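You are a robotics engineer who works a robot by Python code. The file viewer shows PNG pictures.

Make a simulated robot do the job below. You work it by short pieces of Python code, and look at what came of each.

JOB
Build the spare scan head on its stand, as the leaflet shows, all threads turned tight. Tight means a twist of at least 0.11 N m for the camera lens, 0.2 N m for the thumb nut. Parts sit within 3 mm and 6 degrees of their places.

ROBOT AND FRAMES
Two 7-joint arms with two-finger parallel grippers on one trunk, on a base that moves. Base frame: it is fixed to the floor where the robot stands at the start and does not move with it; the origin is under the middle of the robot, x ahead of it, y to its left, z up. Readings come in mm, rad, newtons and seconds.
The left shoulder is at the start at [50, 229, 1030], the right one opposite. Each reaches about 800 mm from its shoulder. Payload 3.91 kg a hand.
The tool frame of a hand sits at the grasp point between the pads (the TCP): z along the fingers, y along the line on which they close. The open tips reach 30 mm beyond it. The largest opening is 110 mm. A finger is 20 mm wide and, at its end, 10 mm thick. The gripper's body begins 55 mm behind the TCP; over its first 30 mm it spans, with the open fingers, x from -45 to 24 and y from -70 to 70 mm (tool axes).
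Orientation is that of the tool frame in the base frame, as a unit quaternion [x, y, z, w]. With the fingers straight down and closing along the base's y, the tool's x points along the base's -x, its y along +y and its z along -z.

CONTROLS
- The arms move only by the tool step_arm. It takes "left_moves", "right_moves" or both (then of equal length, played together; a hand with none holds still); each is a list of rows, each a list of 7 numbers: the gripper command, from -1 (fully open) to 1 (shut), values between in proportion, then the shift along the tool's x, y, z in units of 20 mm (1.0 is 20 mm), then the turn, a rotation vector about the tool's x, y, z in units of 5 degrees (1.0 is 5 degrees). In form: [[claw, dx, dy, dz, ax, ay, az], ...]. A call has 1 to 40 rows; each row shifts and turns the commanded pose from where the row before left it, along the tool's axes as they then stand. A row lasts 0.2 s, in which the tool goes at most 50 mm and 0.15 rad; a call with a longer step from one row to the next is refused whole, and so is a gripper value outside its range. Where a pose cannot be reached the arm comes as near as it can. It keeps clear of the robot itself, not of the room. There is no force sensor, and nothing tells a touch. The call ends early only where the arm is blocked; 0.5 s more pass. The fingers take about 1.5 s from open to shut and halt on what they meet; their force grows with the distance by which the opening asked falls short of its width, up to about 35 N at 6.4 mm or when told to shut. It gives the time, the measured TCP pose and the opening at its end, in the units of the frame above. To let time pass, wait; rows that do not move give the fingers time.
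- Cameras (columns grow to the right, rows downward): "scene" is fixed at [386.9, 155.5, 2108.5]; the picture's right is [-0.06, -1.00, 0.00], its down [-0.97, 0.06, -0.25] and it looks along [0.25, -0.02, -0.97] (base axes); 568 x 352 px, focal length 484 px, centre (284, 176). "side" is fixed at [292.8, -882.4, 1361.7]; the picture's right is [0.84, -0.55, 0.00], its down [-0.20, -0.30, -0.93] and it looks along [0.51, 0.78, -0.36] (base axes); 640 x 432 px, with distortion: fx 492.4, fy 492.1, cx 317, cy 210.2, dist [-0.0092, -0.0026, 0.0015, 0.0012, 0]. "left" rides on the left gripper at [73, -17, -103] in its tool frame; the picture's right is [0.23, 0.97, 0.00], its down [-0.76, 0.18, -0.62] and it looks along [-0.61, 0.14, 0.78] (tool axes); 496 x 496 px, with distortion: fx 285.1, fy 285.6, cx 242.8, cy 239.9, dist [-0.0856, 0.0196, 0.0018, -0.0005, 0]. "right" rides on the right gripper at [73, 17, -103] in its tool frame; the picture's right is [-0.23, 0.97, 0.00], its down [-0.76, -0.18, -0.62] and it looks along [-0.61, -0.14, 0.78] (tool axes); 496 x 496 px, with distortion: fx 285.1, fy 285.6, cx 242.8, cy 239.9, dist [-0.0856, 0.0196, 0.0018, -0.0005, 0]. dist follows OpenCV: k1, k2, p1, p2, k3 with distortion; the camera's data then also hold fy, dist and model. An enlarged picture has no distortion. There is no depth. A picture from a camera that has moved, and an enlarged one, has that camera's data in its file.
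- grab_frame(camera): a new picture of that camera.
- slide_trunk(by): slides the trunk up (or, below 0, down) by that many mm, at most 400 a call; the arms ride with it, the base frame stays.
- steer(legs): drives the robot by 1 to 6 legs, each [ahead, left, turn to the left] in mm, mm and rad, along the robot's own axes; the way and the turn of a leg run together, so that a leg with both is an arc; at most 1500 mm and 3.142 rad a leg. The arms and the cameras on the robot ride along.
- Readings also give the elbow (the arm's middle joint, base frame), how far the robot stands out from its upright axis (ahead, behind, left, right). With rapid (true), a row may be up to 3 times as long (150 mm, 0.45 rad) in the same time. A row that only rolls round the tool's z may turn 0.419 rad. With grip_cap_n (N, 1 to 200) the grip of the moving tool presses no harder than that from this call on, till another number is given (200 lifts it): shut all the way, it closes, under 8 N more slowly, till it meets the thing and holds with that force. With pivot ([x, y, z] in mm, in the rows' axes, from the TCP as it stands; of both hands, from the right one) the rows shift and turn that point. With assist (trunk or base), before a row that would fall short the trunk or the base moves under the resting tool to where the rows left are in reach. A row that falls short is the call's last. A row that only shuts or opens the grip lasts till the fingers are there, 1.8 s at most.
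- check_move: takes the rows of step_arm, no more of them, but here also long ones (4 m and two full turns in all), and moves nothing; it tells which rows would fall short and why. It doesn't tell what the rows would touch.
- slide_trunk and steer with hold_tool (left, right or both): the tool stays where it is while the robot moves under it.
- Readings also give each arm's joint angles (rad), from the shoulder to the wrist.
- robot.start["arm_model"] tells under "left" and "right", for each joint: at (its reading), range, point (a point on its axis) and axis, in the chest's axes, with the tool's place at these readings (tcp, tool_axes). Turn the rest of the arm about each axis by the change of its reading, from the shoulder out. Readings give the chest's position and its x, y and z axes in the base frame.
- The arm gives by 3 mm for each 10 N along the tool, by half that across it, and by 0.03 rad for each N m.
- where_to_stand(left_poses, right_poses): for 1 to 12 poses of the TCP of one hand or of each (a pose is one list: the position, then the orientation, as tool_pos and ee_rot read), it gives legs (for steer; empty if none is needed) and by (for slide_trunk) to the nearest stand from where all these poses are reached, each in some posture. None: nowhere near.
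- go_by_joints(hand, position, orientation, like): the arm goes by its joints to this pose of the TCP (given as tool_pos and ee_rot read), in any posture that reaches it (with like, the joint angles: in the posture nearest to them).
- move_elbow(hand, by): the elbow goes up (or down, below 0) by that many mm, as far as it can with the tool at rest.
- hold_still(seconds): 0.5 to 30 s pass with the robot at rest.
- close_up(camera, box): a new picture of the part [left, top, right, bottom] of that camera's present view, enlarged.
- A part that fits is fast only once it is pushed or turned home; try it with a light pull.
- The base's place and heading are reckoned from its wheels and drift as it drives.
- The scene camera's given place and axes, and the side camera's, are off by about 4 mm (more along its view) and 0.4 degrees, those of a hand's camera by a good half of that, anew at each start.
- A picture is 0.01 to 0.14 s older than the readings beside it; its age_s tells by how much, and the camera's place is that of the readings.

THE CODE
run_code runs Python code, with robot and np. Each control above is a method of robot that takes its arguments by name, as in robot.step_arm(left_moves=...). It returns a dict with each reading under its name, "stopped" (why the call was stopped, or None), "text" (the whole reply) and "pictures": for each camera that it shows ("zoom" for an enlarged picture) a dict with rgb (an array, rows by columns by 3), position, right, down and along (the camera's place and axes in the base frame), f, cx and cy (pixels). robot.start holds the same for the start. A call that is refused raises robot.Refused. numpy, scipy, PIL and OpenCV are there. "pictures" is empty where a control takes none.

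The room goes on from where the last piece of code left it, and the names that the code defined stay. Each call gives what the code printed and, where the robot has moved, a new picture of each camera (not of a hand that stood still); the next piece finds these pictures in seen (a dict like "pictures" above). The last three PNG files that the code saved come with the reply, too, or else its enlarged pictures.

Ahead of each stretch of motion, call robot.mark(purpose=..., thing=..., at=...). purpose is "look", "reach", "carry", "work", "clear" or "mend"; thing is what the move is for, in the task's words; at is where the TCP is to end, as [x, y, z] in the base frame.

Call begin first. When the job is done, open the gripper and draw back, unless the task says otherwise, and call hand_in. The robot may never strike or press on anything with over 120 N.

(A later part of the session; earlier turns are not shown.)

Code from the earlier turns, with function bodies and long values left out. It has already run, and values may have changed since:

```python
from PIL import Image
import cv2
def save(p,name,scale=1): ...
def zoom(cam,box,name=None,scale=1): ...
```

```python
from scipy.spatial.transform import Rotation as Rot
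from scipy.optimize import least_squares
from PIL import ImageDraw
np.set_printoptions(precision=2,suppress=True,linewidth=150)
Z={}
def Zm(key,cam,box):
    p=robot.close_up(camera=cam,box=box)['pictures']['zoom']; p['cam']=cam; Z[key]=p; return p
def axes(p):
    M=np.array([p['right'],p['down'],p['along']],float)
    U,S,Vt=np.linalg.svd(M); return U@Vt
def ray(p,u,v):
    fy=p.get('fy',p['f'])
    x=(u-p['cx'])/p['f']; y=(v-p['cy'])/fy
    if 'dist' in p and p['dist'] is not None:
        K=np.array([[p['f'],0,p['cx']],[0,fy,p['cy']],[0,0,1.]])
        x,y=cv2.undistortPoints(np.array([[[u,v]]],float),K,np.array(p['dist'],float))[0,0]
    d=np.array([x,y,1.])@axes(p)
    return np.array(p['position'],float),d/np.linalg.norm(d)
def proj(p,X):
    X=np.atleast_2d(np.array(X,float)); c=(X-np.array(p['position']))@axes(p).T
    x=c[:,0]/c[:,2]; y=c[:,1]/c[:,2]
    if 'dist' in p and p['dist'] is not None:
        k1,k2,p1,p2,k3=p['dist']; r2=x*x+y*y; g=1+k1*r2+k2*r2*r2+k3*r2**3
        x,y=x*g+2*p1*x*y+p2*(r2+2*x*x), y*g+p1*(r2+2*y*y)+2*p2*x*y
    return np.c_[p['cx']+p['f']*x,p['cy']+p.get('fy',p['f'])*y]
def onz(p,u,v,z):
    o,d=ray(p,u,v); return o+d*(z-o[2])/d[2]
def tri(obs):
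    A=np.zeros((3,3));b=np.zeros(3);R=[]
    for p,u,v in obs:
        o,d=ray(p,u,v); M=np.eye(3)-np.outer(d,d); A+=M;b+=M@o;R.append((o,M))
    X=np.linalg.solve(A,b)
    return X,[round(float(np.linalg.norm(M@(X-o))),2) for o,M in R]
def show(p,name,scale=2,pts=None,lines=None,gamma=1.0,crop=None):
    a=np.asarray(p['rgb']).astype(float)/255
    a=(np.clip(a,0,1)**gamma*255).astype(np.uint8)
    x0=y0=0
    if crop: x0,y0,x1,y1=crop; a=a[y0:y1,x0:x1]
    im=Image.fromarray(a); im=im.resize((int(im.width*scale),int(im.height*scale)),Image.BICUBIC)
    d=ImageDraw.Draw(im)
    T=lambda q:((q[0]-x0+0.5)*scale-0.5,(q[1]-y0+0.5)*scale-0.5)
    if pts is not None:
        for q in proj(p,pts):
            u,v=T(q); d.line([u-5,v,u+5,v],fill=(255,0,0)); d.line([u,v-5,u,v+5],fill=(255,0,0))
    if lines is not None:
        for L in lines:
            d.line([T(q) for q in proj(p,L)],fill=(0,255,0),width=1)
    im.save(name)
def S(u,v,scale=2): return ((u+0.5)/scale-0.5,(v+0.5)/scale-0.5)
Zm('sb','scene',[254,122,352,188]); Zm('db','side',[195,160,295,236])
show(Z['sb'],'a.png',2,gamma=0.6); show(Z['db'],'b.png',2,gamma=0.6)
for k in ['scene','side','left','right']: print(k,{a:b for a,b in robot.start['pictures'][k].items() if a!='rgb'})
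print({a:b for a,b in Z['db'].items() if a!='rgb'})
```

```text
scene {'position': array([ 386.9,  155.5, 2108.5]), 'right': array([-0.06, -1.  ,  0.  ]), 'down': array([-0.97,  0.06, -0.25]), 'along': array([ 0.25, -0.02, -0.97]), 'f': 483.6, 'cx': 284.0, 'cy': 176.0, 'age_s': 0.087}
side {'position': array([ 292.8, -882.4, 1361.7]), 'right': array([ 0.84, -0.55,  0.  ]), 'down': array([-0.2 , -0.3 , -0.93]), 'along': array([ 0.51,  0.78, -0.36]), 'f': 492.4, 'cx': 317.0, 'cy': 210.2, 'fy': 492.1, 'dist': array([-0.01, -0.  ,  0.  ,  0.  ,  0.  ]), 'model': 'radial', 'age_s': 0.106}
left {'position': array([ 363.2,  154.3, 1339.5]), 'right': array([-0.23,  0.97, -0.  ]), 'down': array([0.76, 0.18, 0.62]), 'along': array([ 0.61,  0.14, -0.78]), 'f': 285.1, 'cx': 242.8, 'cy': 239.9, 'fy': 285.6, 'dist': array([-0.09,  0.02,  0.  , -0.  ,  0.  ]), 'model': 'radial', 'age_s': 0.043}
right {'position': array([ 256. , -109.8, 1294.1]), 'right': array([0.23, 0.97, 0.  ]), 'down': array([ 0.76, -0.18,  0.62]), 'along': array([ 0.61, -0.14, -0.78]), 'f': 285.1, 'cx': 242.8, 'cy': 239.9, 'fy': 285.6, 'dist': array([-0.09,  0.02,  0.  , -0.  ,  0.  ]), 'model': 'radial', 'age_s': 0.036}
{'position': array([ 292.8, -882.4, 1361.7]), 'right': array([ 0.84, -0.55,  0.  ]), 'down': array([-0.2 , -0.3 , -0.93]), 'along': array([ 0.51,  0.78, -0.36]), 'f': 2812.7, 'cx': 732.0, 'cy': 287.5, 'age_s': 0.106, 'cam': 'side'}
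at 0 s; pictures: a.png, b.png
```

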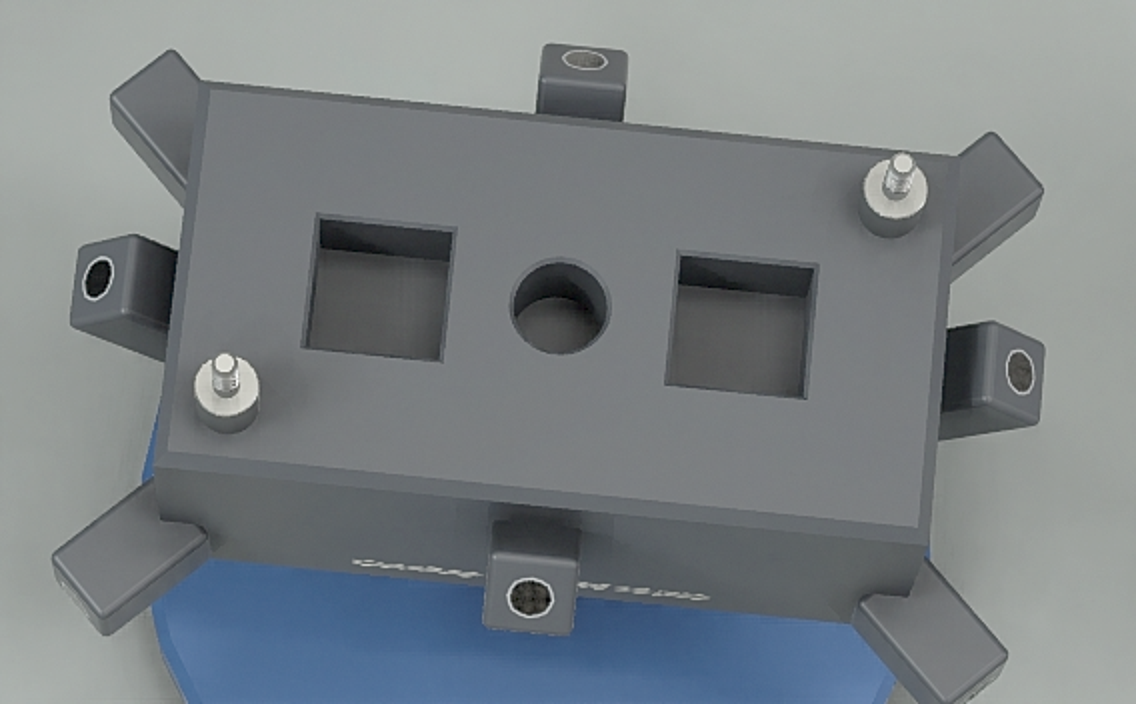

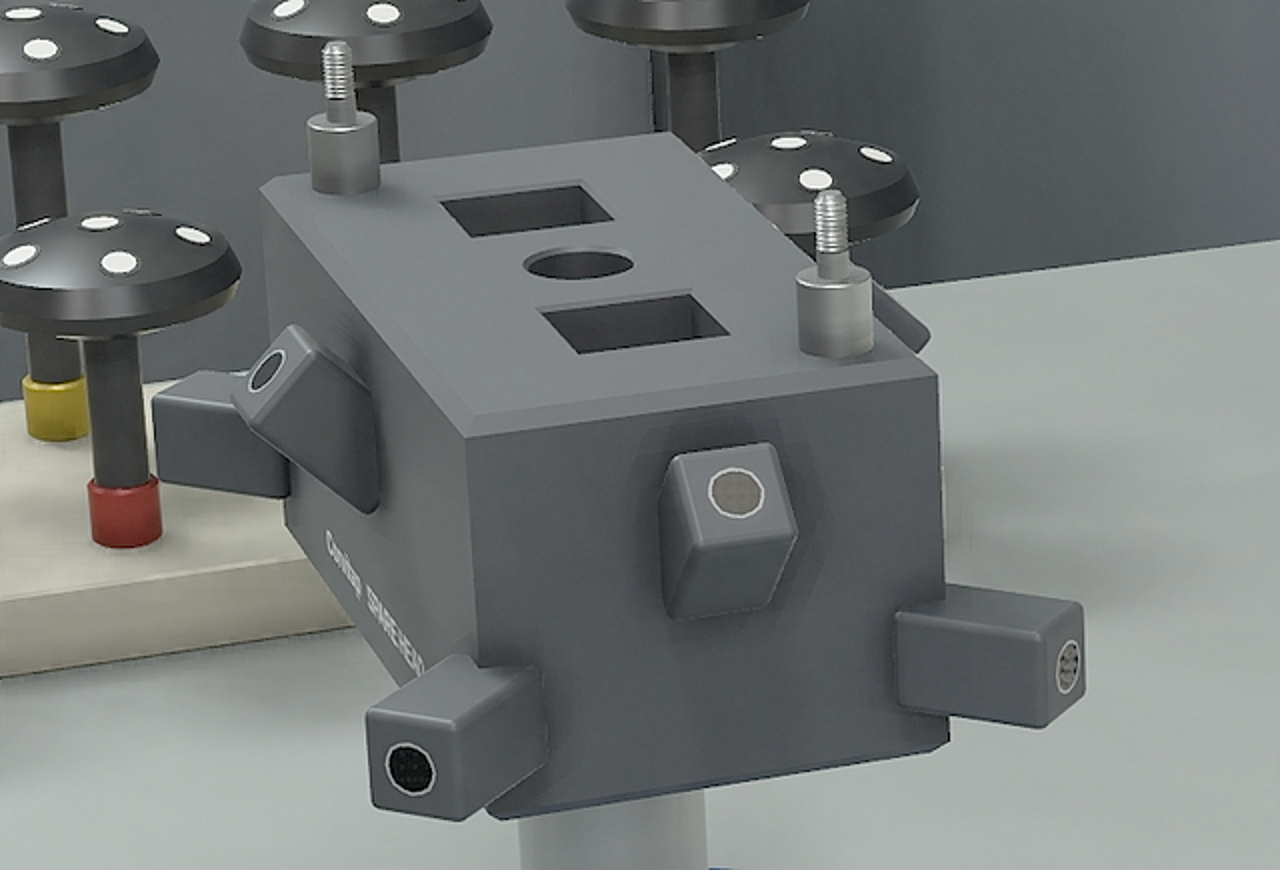

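```python
sb,db=Z['sb'],Z['db']
C={'studL':((225,362),(335,44)),'studR':((902,163),(831,194)),
'pL_nl':((301,348),(438,201)),'pL_fl':((316,212),(582,181)),'pL_fr':((458,227),(618,217)),'pL_nr':((444,363),(470,238)),
'pR_nl':((664,385),(538,310)),'pR_fl':((678,250),(694,289)),'pR_fr':((820,263),(732,332)),'pR_nr':((808,400),(577,354)),
'circ':((560,305),(579,263)),'sF':((531,597),(266,371)),'sR':((1020,371),(737,493)),'c_nr':((918,526),(474,416)),'c_nl':((169,451),(273,176))}
for k,(a,b) in C.items():
    print(k,*tri([(sb,*S(*a)),(db,*S(*b))]))
Zm('s1','scene',[378,150,473,209]); Zm('d1','side',[245,280,352,366]); Zm('r1','right',[150,190,290,300])
show(Z['s1'],'a.png',2,gamma=0.7); show(Z['d1'],'b.png',2,gamma=0.7); show(Z['r1'],'c.png',2,gamma=0.7)
```

```text
studL [ 709.55  166.24 1055.97] [3.12, 3.12]
studR [ 745.58   18.3  1056.08] [2.8, 2.8]
pL_nl [ 721.97  149.55 1024.72] [2.55, 2.55]
pL_fl [ 752.33  144.62 1025.45] [3.17, 3.17]
pL_fr [ 746.18  113.66 1026.91] [3.41, 3.41]
pL_nr [ 715.77  118.58 1026.2 ] [2.91, 2.91]
pR_nl [ 708.26   70.7  1025.57] [2.6, 2.6]
pR_fl [ 738.81   65.37 1025.92] [2.78, 2.78]
pR_fr [ 732.69   34.78 1027.13] [3.56, 3.56]
pR_nr [ 702.35   39.69 1026.64] [2.83, 2.83]
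circ [ 727.37   92.32 1026.08] [3.08, 3.08]
sF [ 665.29  102.49 1012.23] [2.9, 2.9]
sR [ 710.35   -9.33 1012.43] [2.8, 2.8]
c_nr [ 672.26   18.22 1026.47] [2.99, 2.99]
c_nl [ 699.28  179.78 1026.27] [3.04, 3.04]
at 0 s; pictures: a.png, b.png, c.png
```

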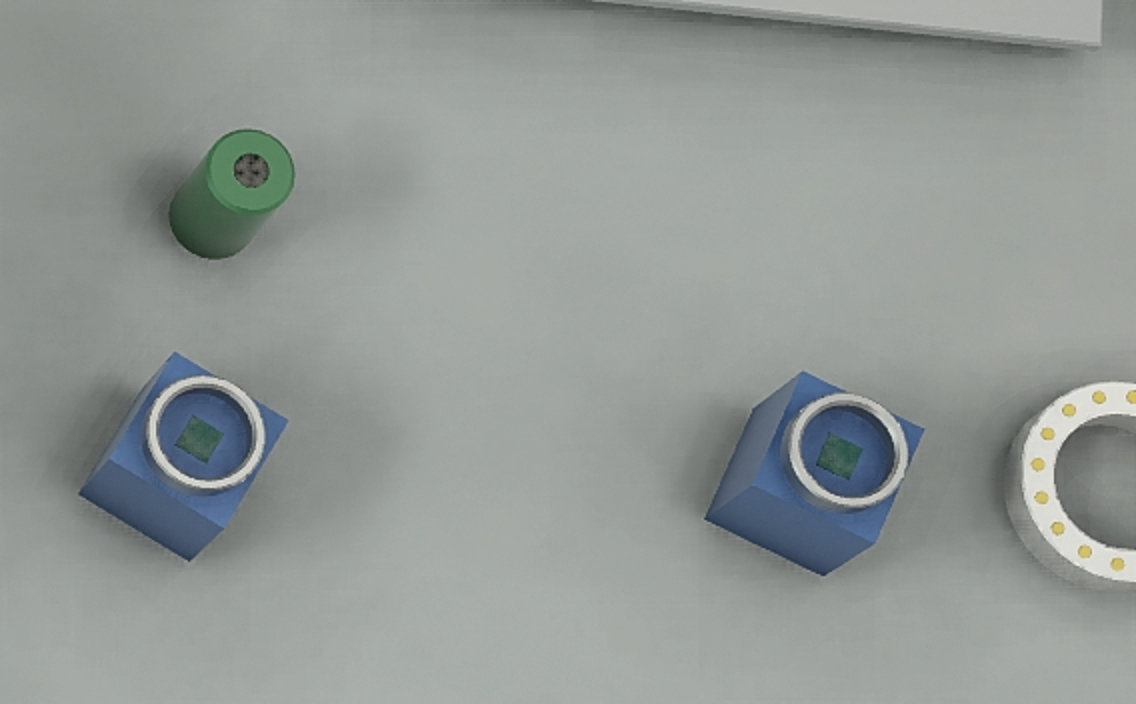

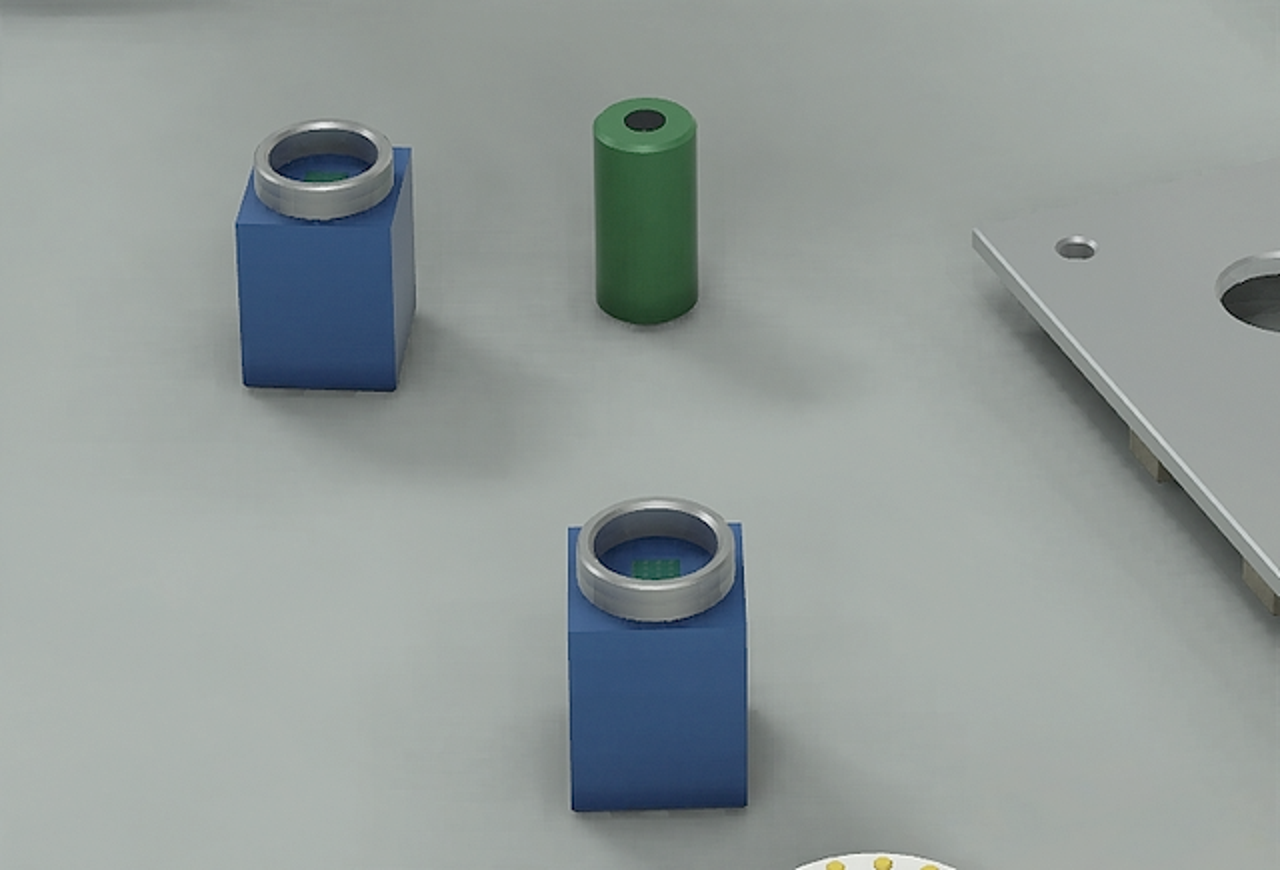

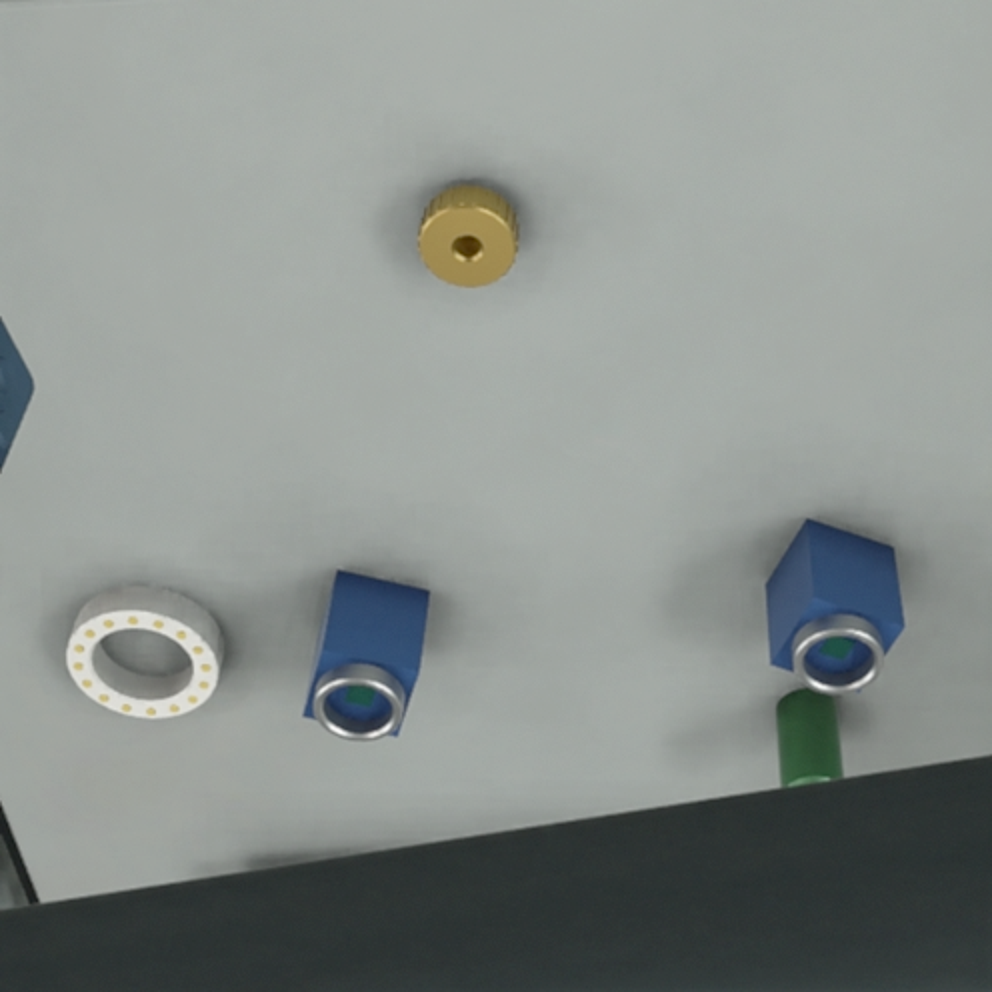

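```python
Zm('s2','scene',[400,105,495,164]); Zm('d2','side',[325,290,432,362]); Zm('s3','scene',[415,175,500,252])
show(Z['s2'],'a.png',2,gamma=0.7); show(Z['d2'],'b.png',2,gamma=0.7); show(Z['s3'],'c.png',2,gamma=0.7)
```

```text
at 0 s; pictures: a.png, b.png, c.png
```

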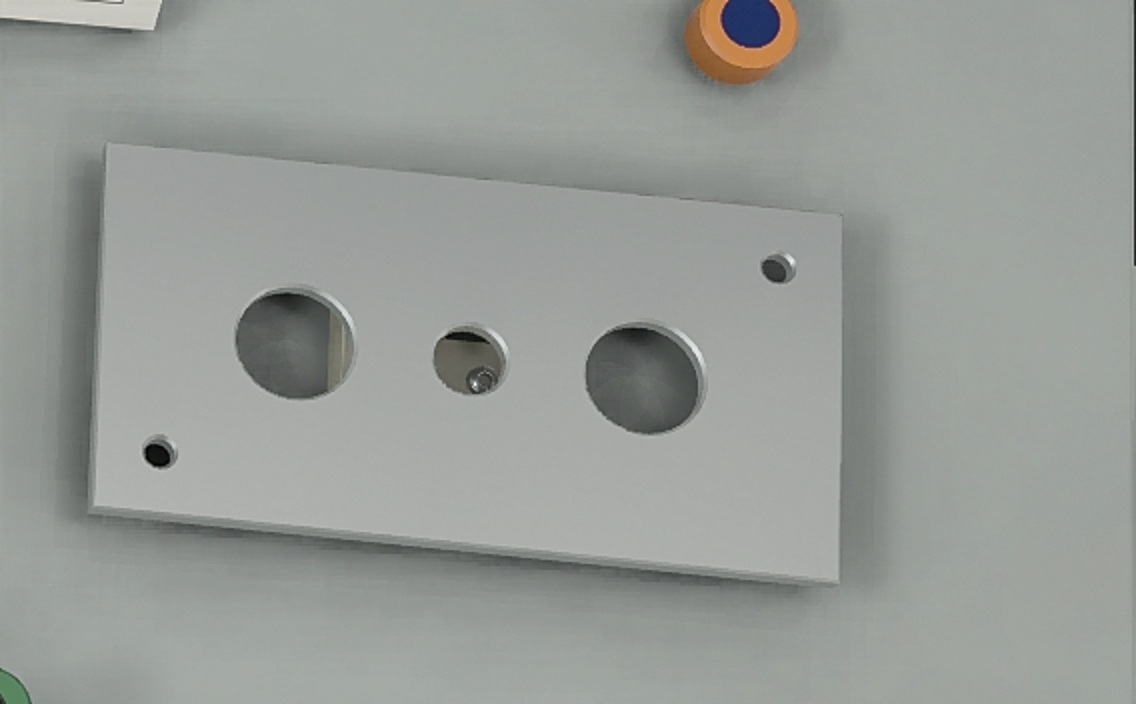

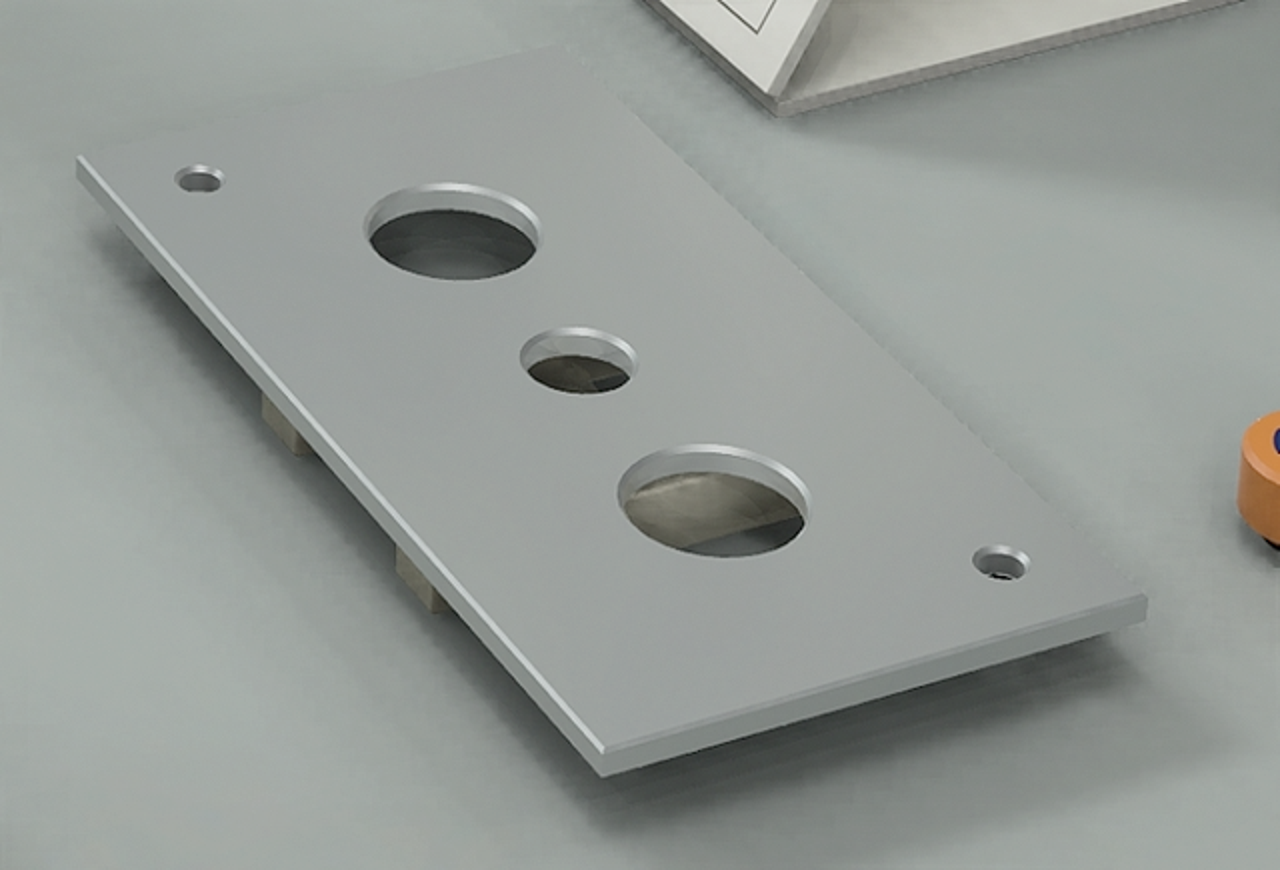

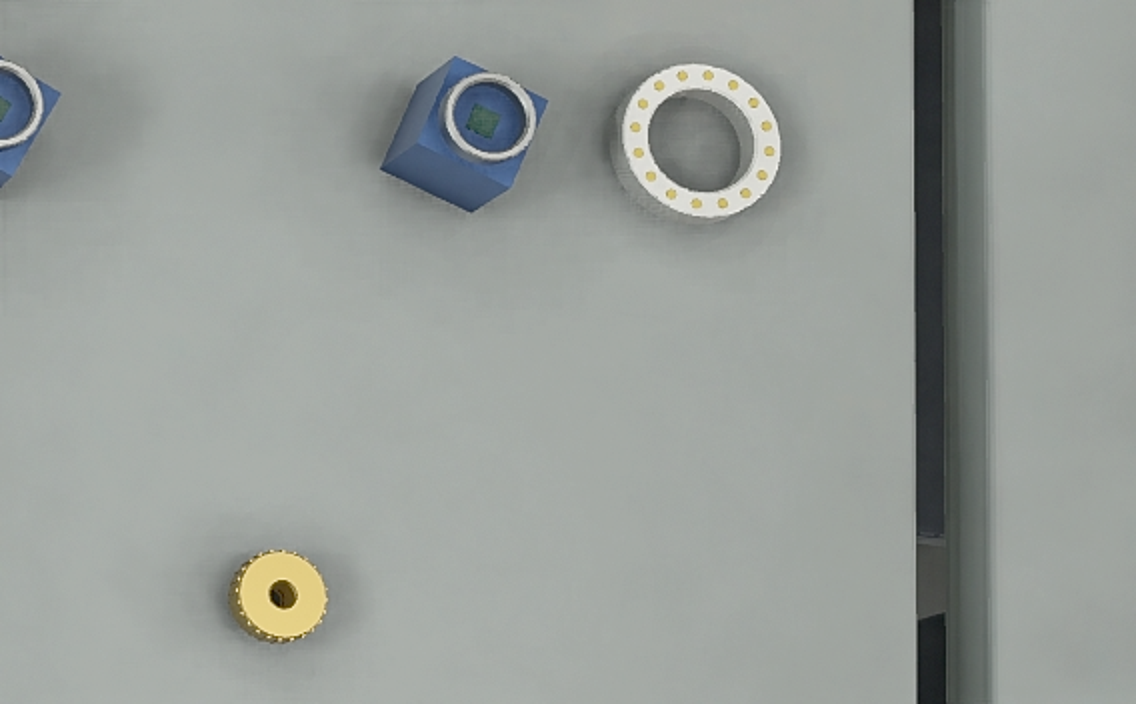

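```python
Zm('s4','scene',[415,42,510,116]); Zm('d4','side',[423,283,530,355]); Zm('d3','side',[198,320,345,395])
show(Z['s4'],'a.png',2,gamma=0.6); show(Z['d4'],'b.png',2,gamma=0.6); show(Z['d3'],'c.png',2,gamma=0.7)
```

```text
at 0 s; pictures: a.png, b.png, c.png
```

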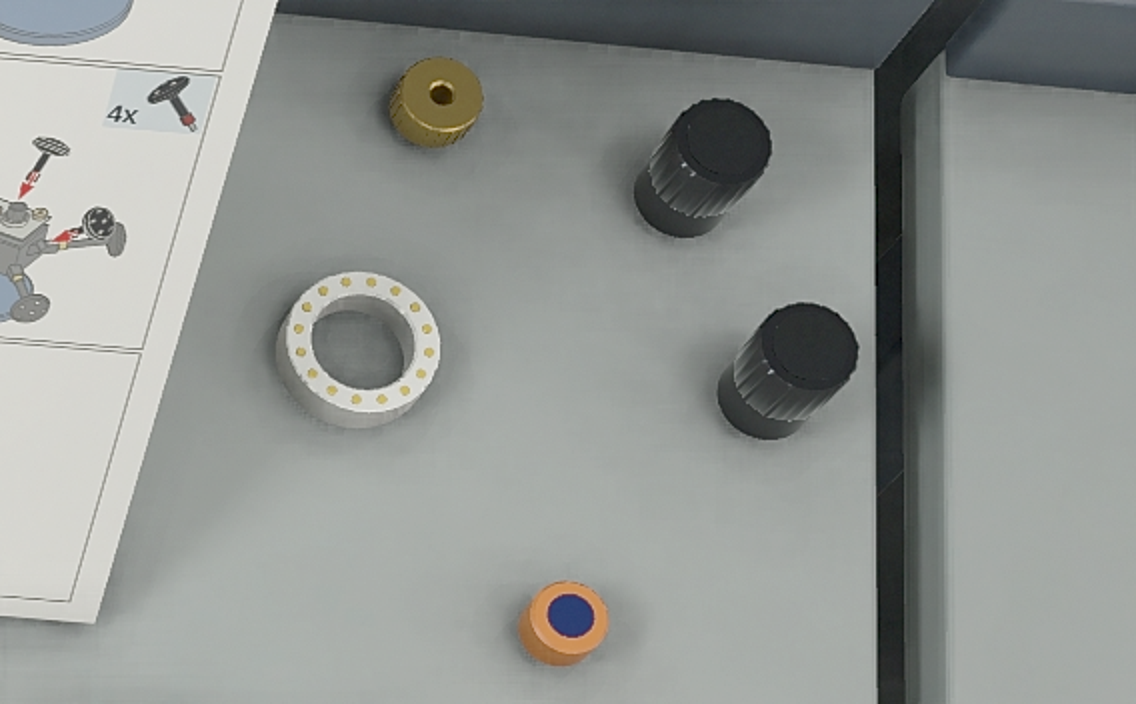

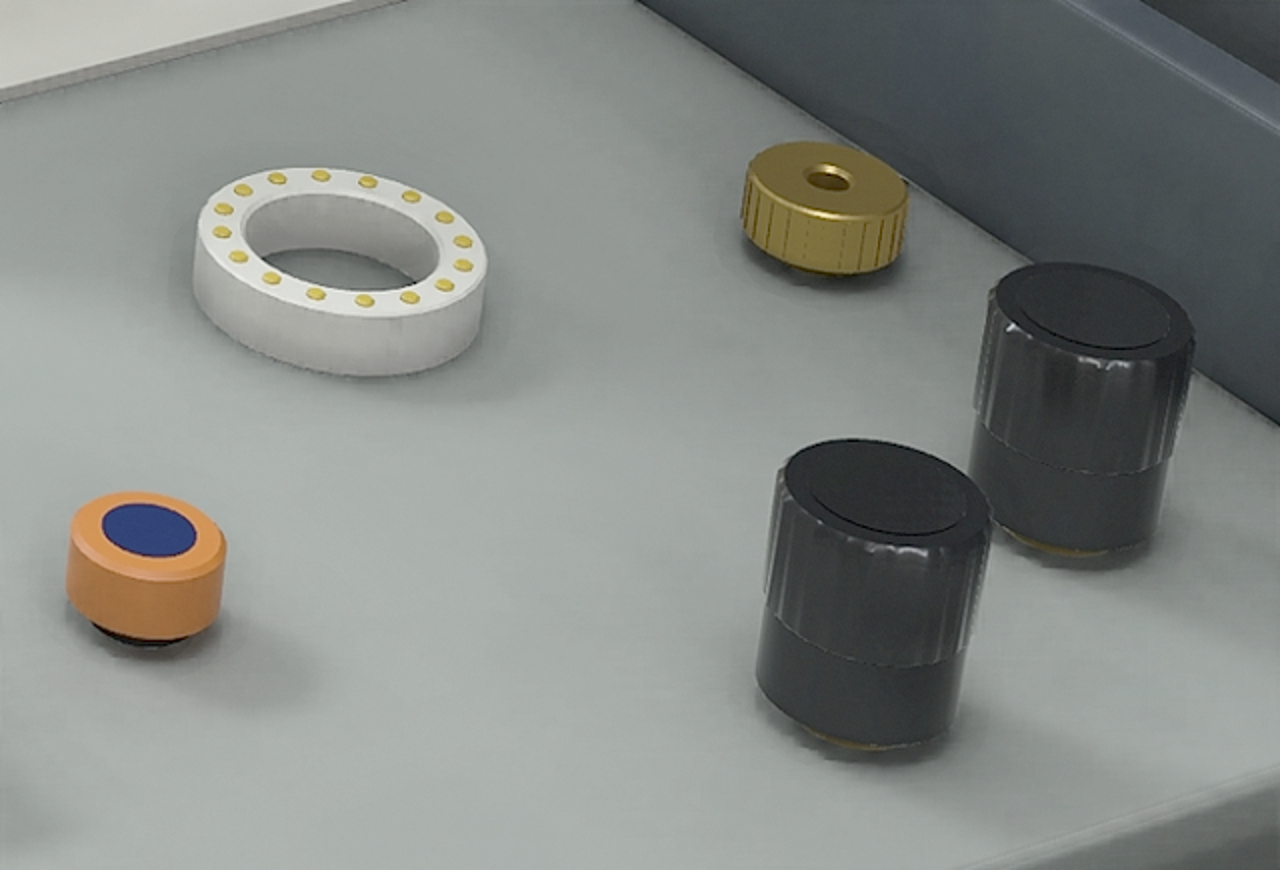

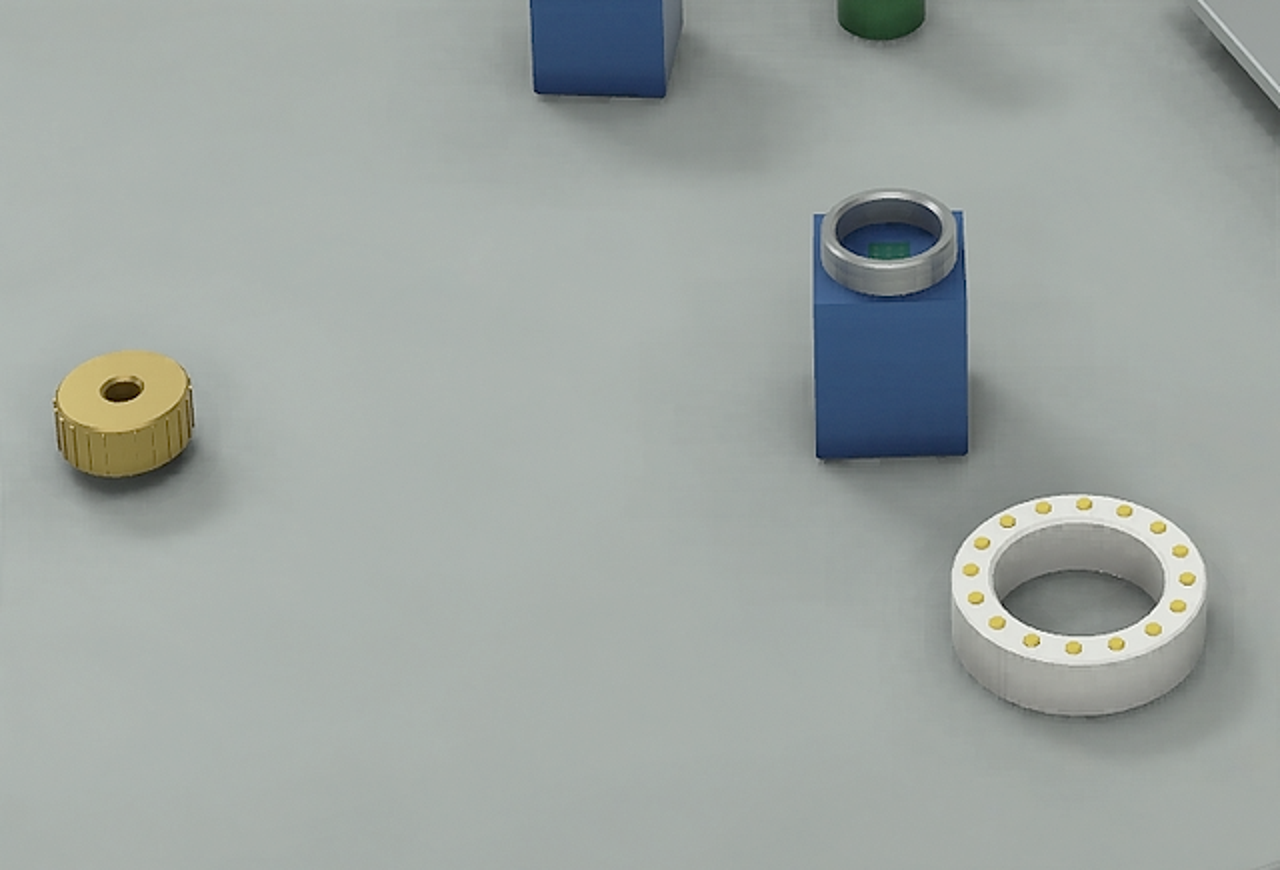

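```python
Zm('s5','scene',[105,72,205,146]); Zm('s6','scene',[100,140,200,218]); Zm('d5','side',[143,150,268,228])
show(Z['s5'],'a.png',2,gamma=0.7); show(Z['s6'],'b.png',2,gamma=0.7); show(Z['d5'],'c.png',2,gamma=0.7)
```

```text
at 0 s; pictures: a.png, b.png, c.png
```

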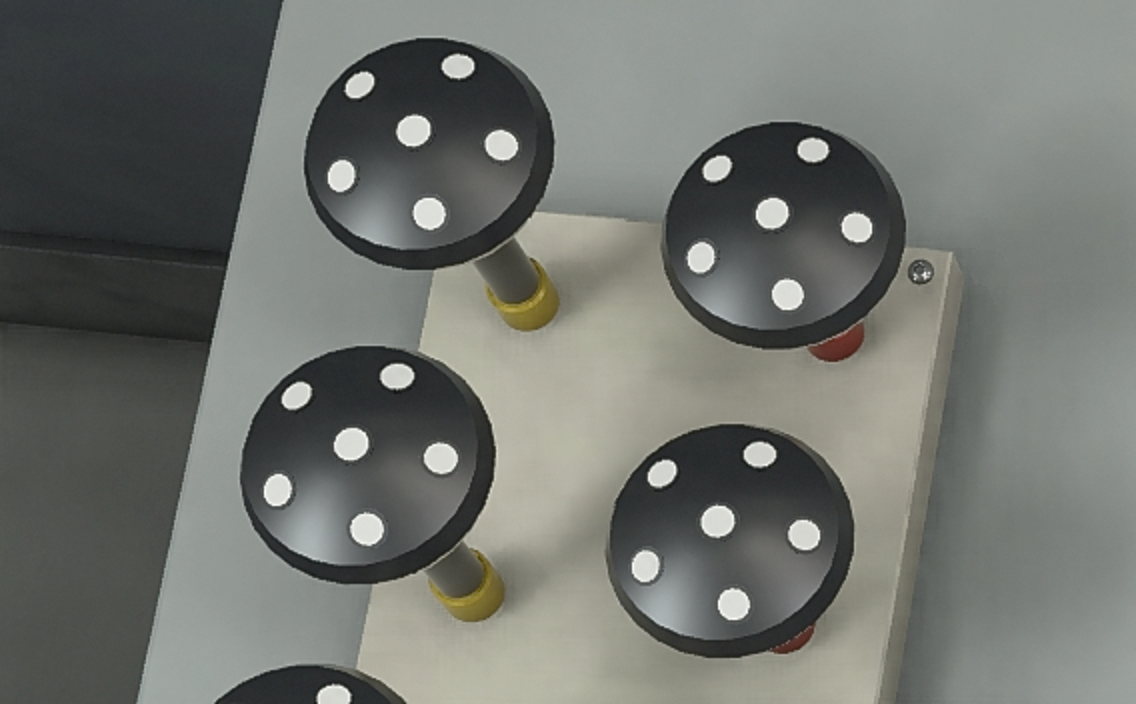

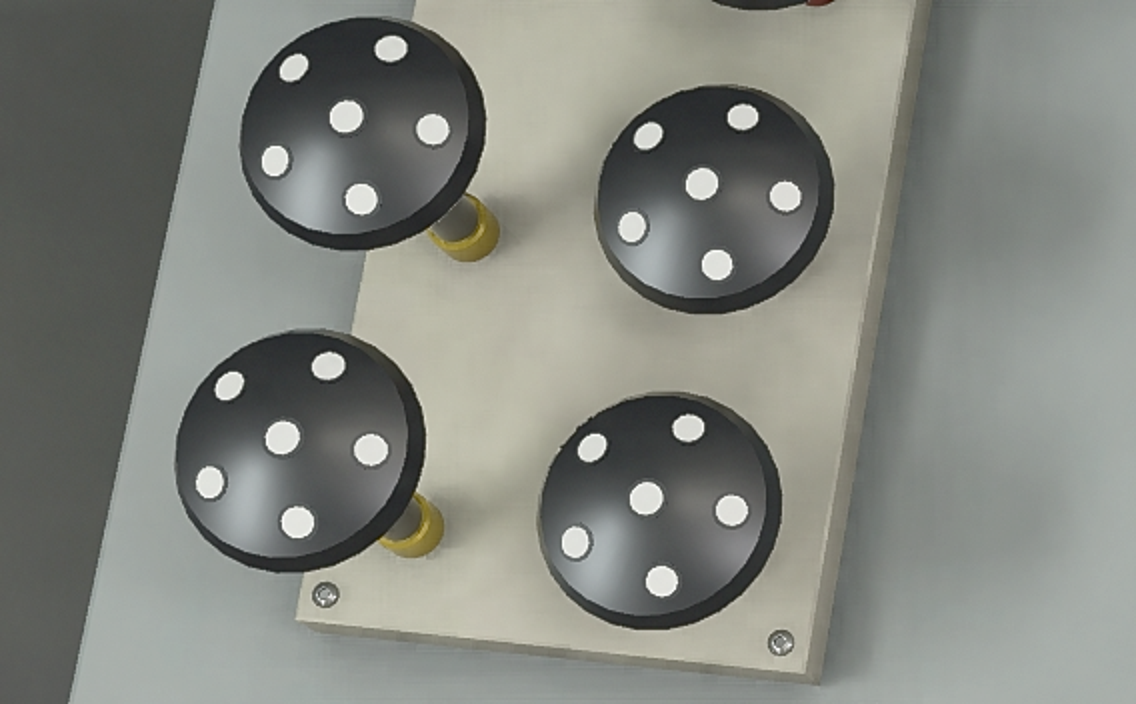

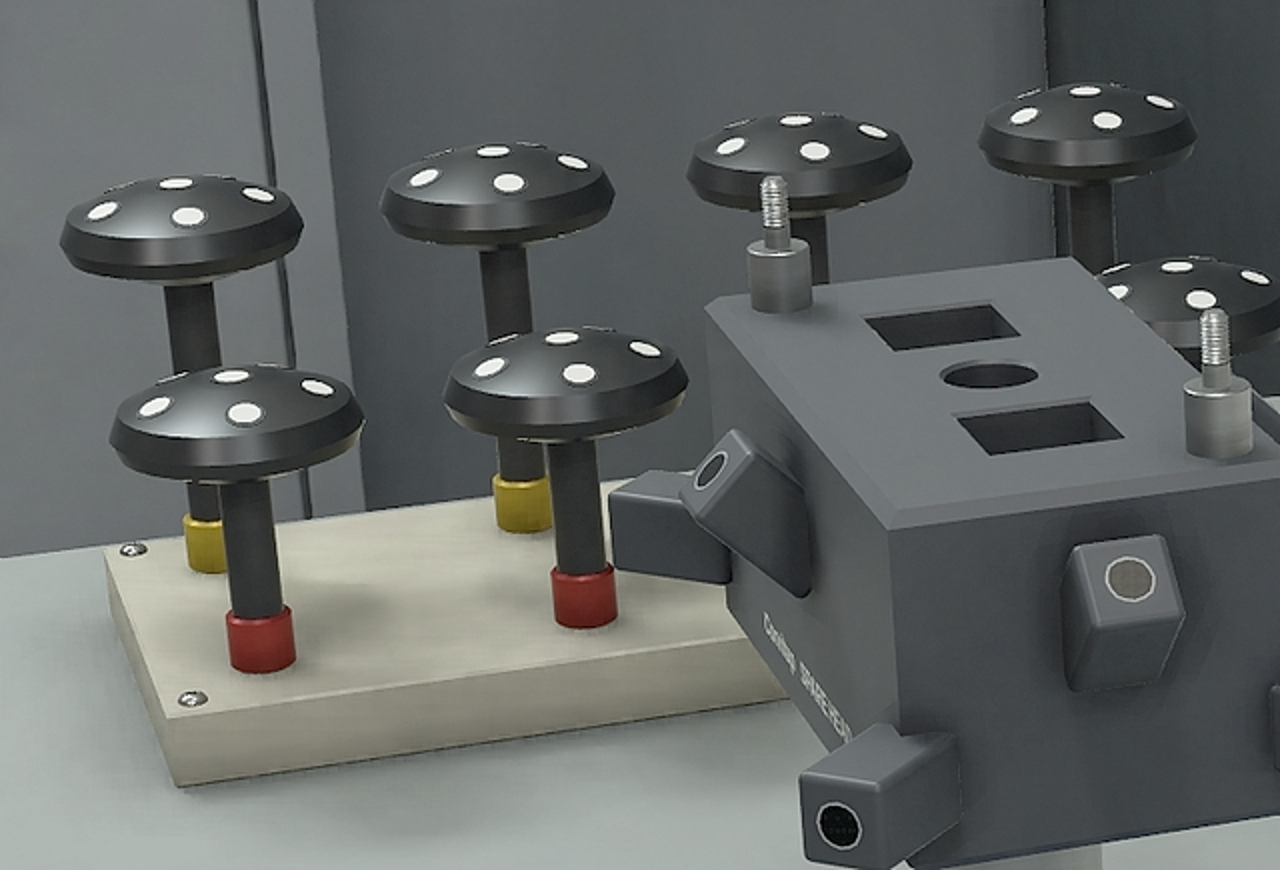

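```python
Zm('l1','left',[110,205,235,290]); Zm('l2','left',[0,145,95,245]); Zm('l3','left',[280,220,400,315])
show(Z['l1'],'a.png',2,gamma=0.6); show(Z['l2'],'b.png',2,gamma=0.7); show(Z['l3'],'c.png',2,gamma=0.7)
```

```text
at 0 s; pictures: a.png, b.png, c.png
```

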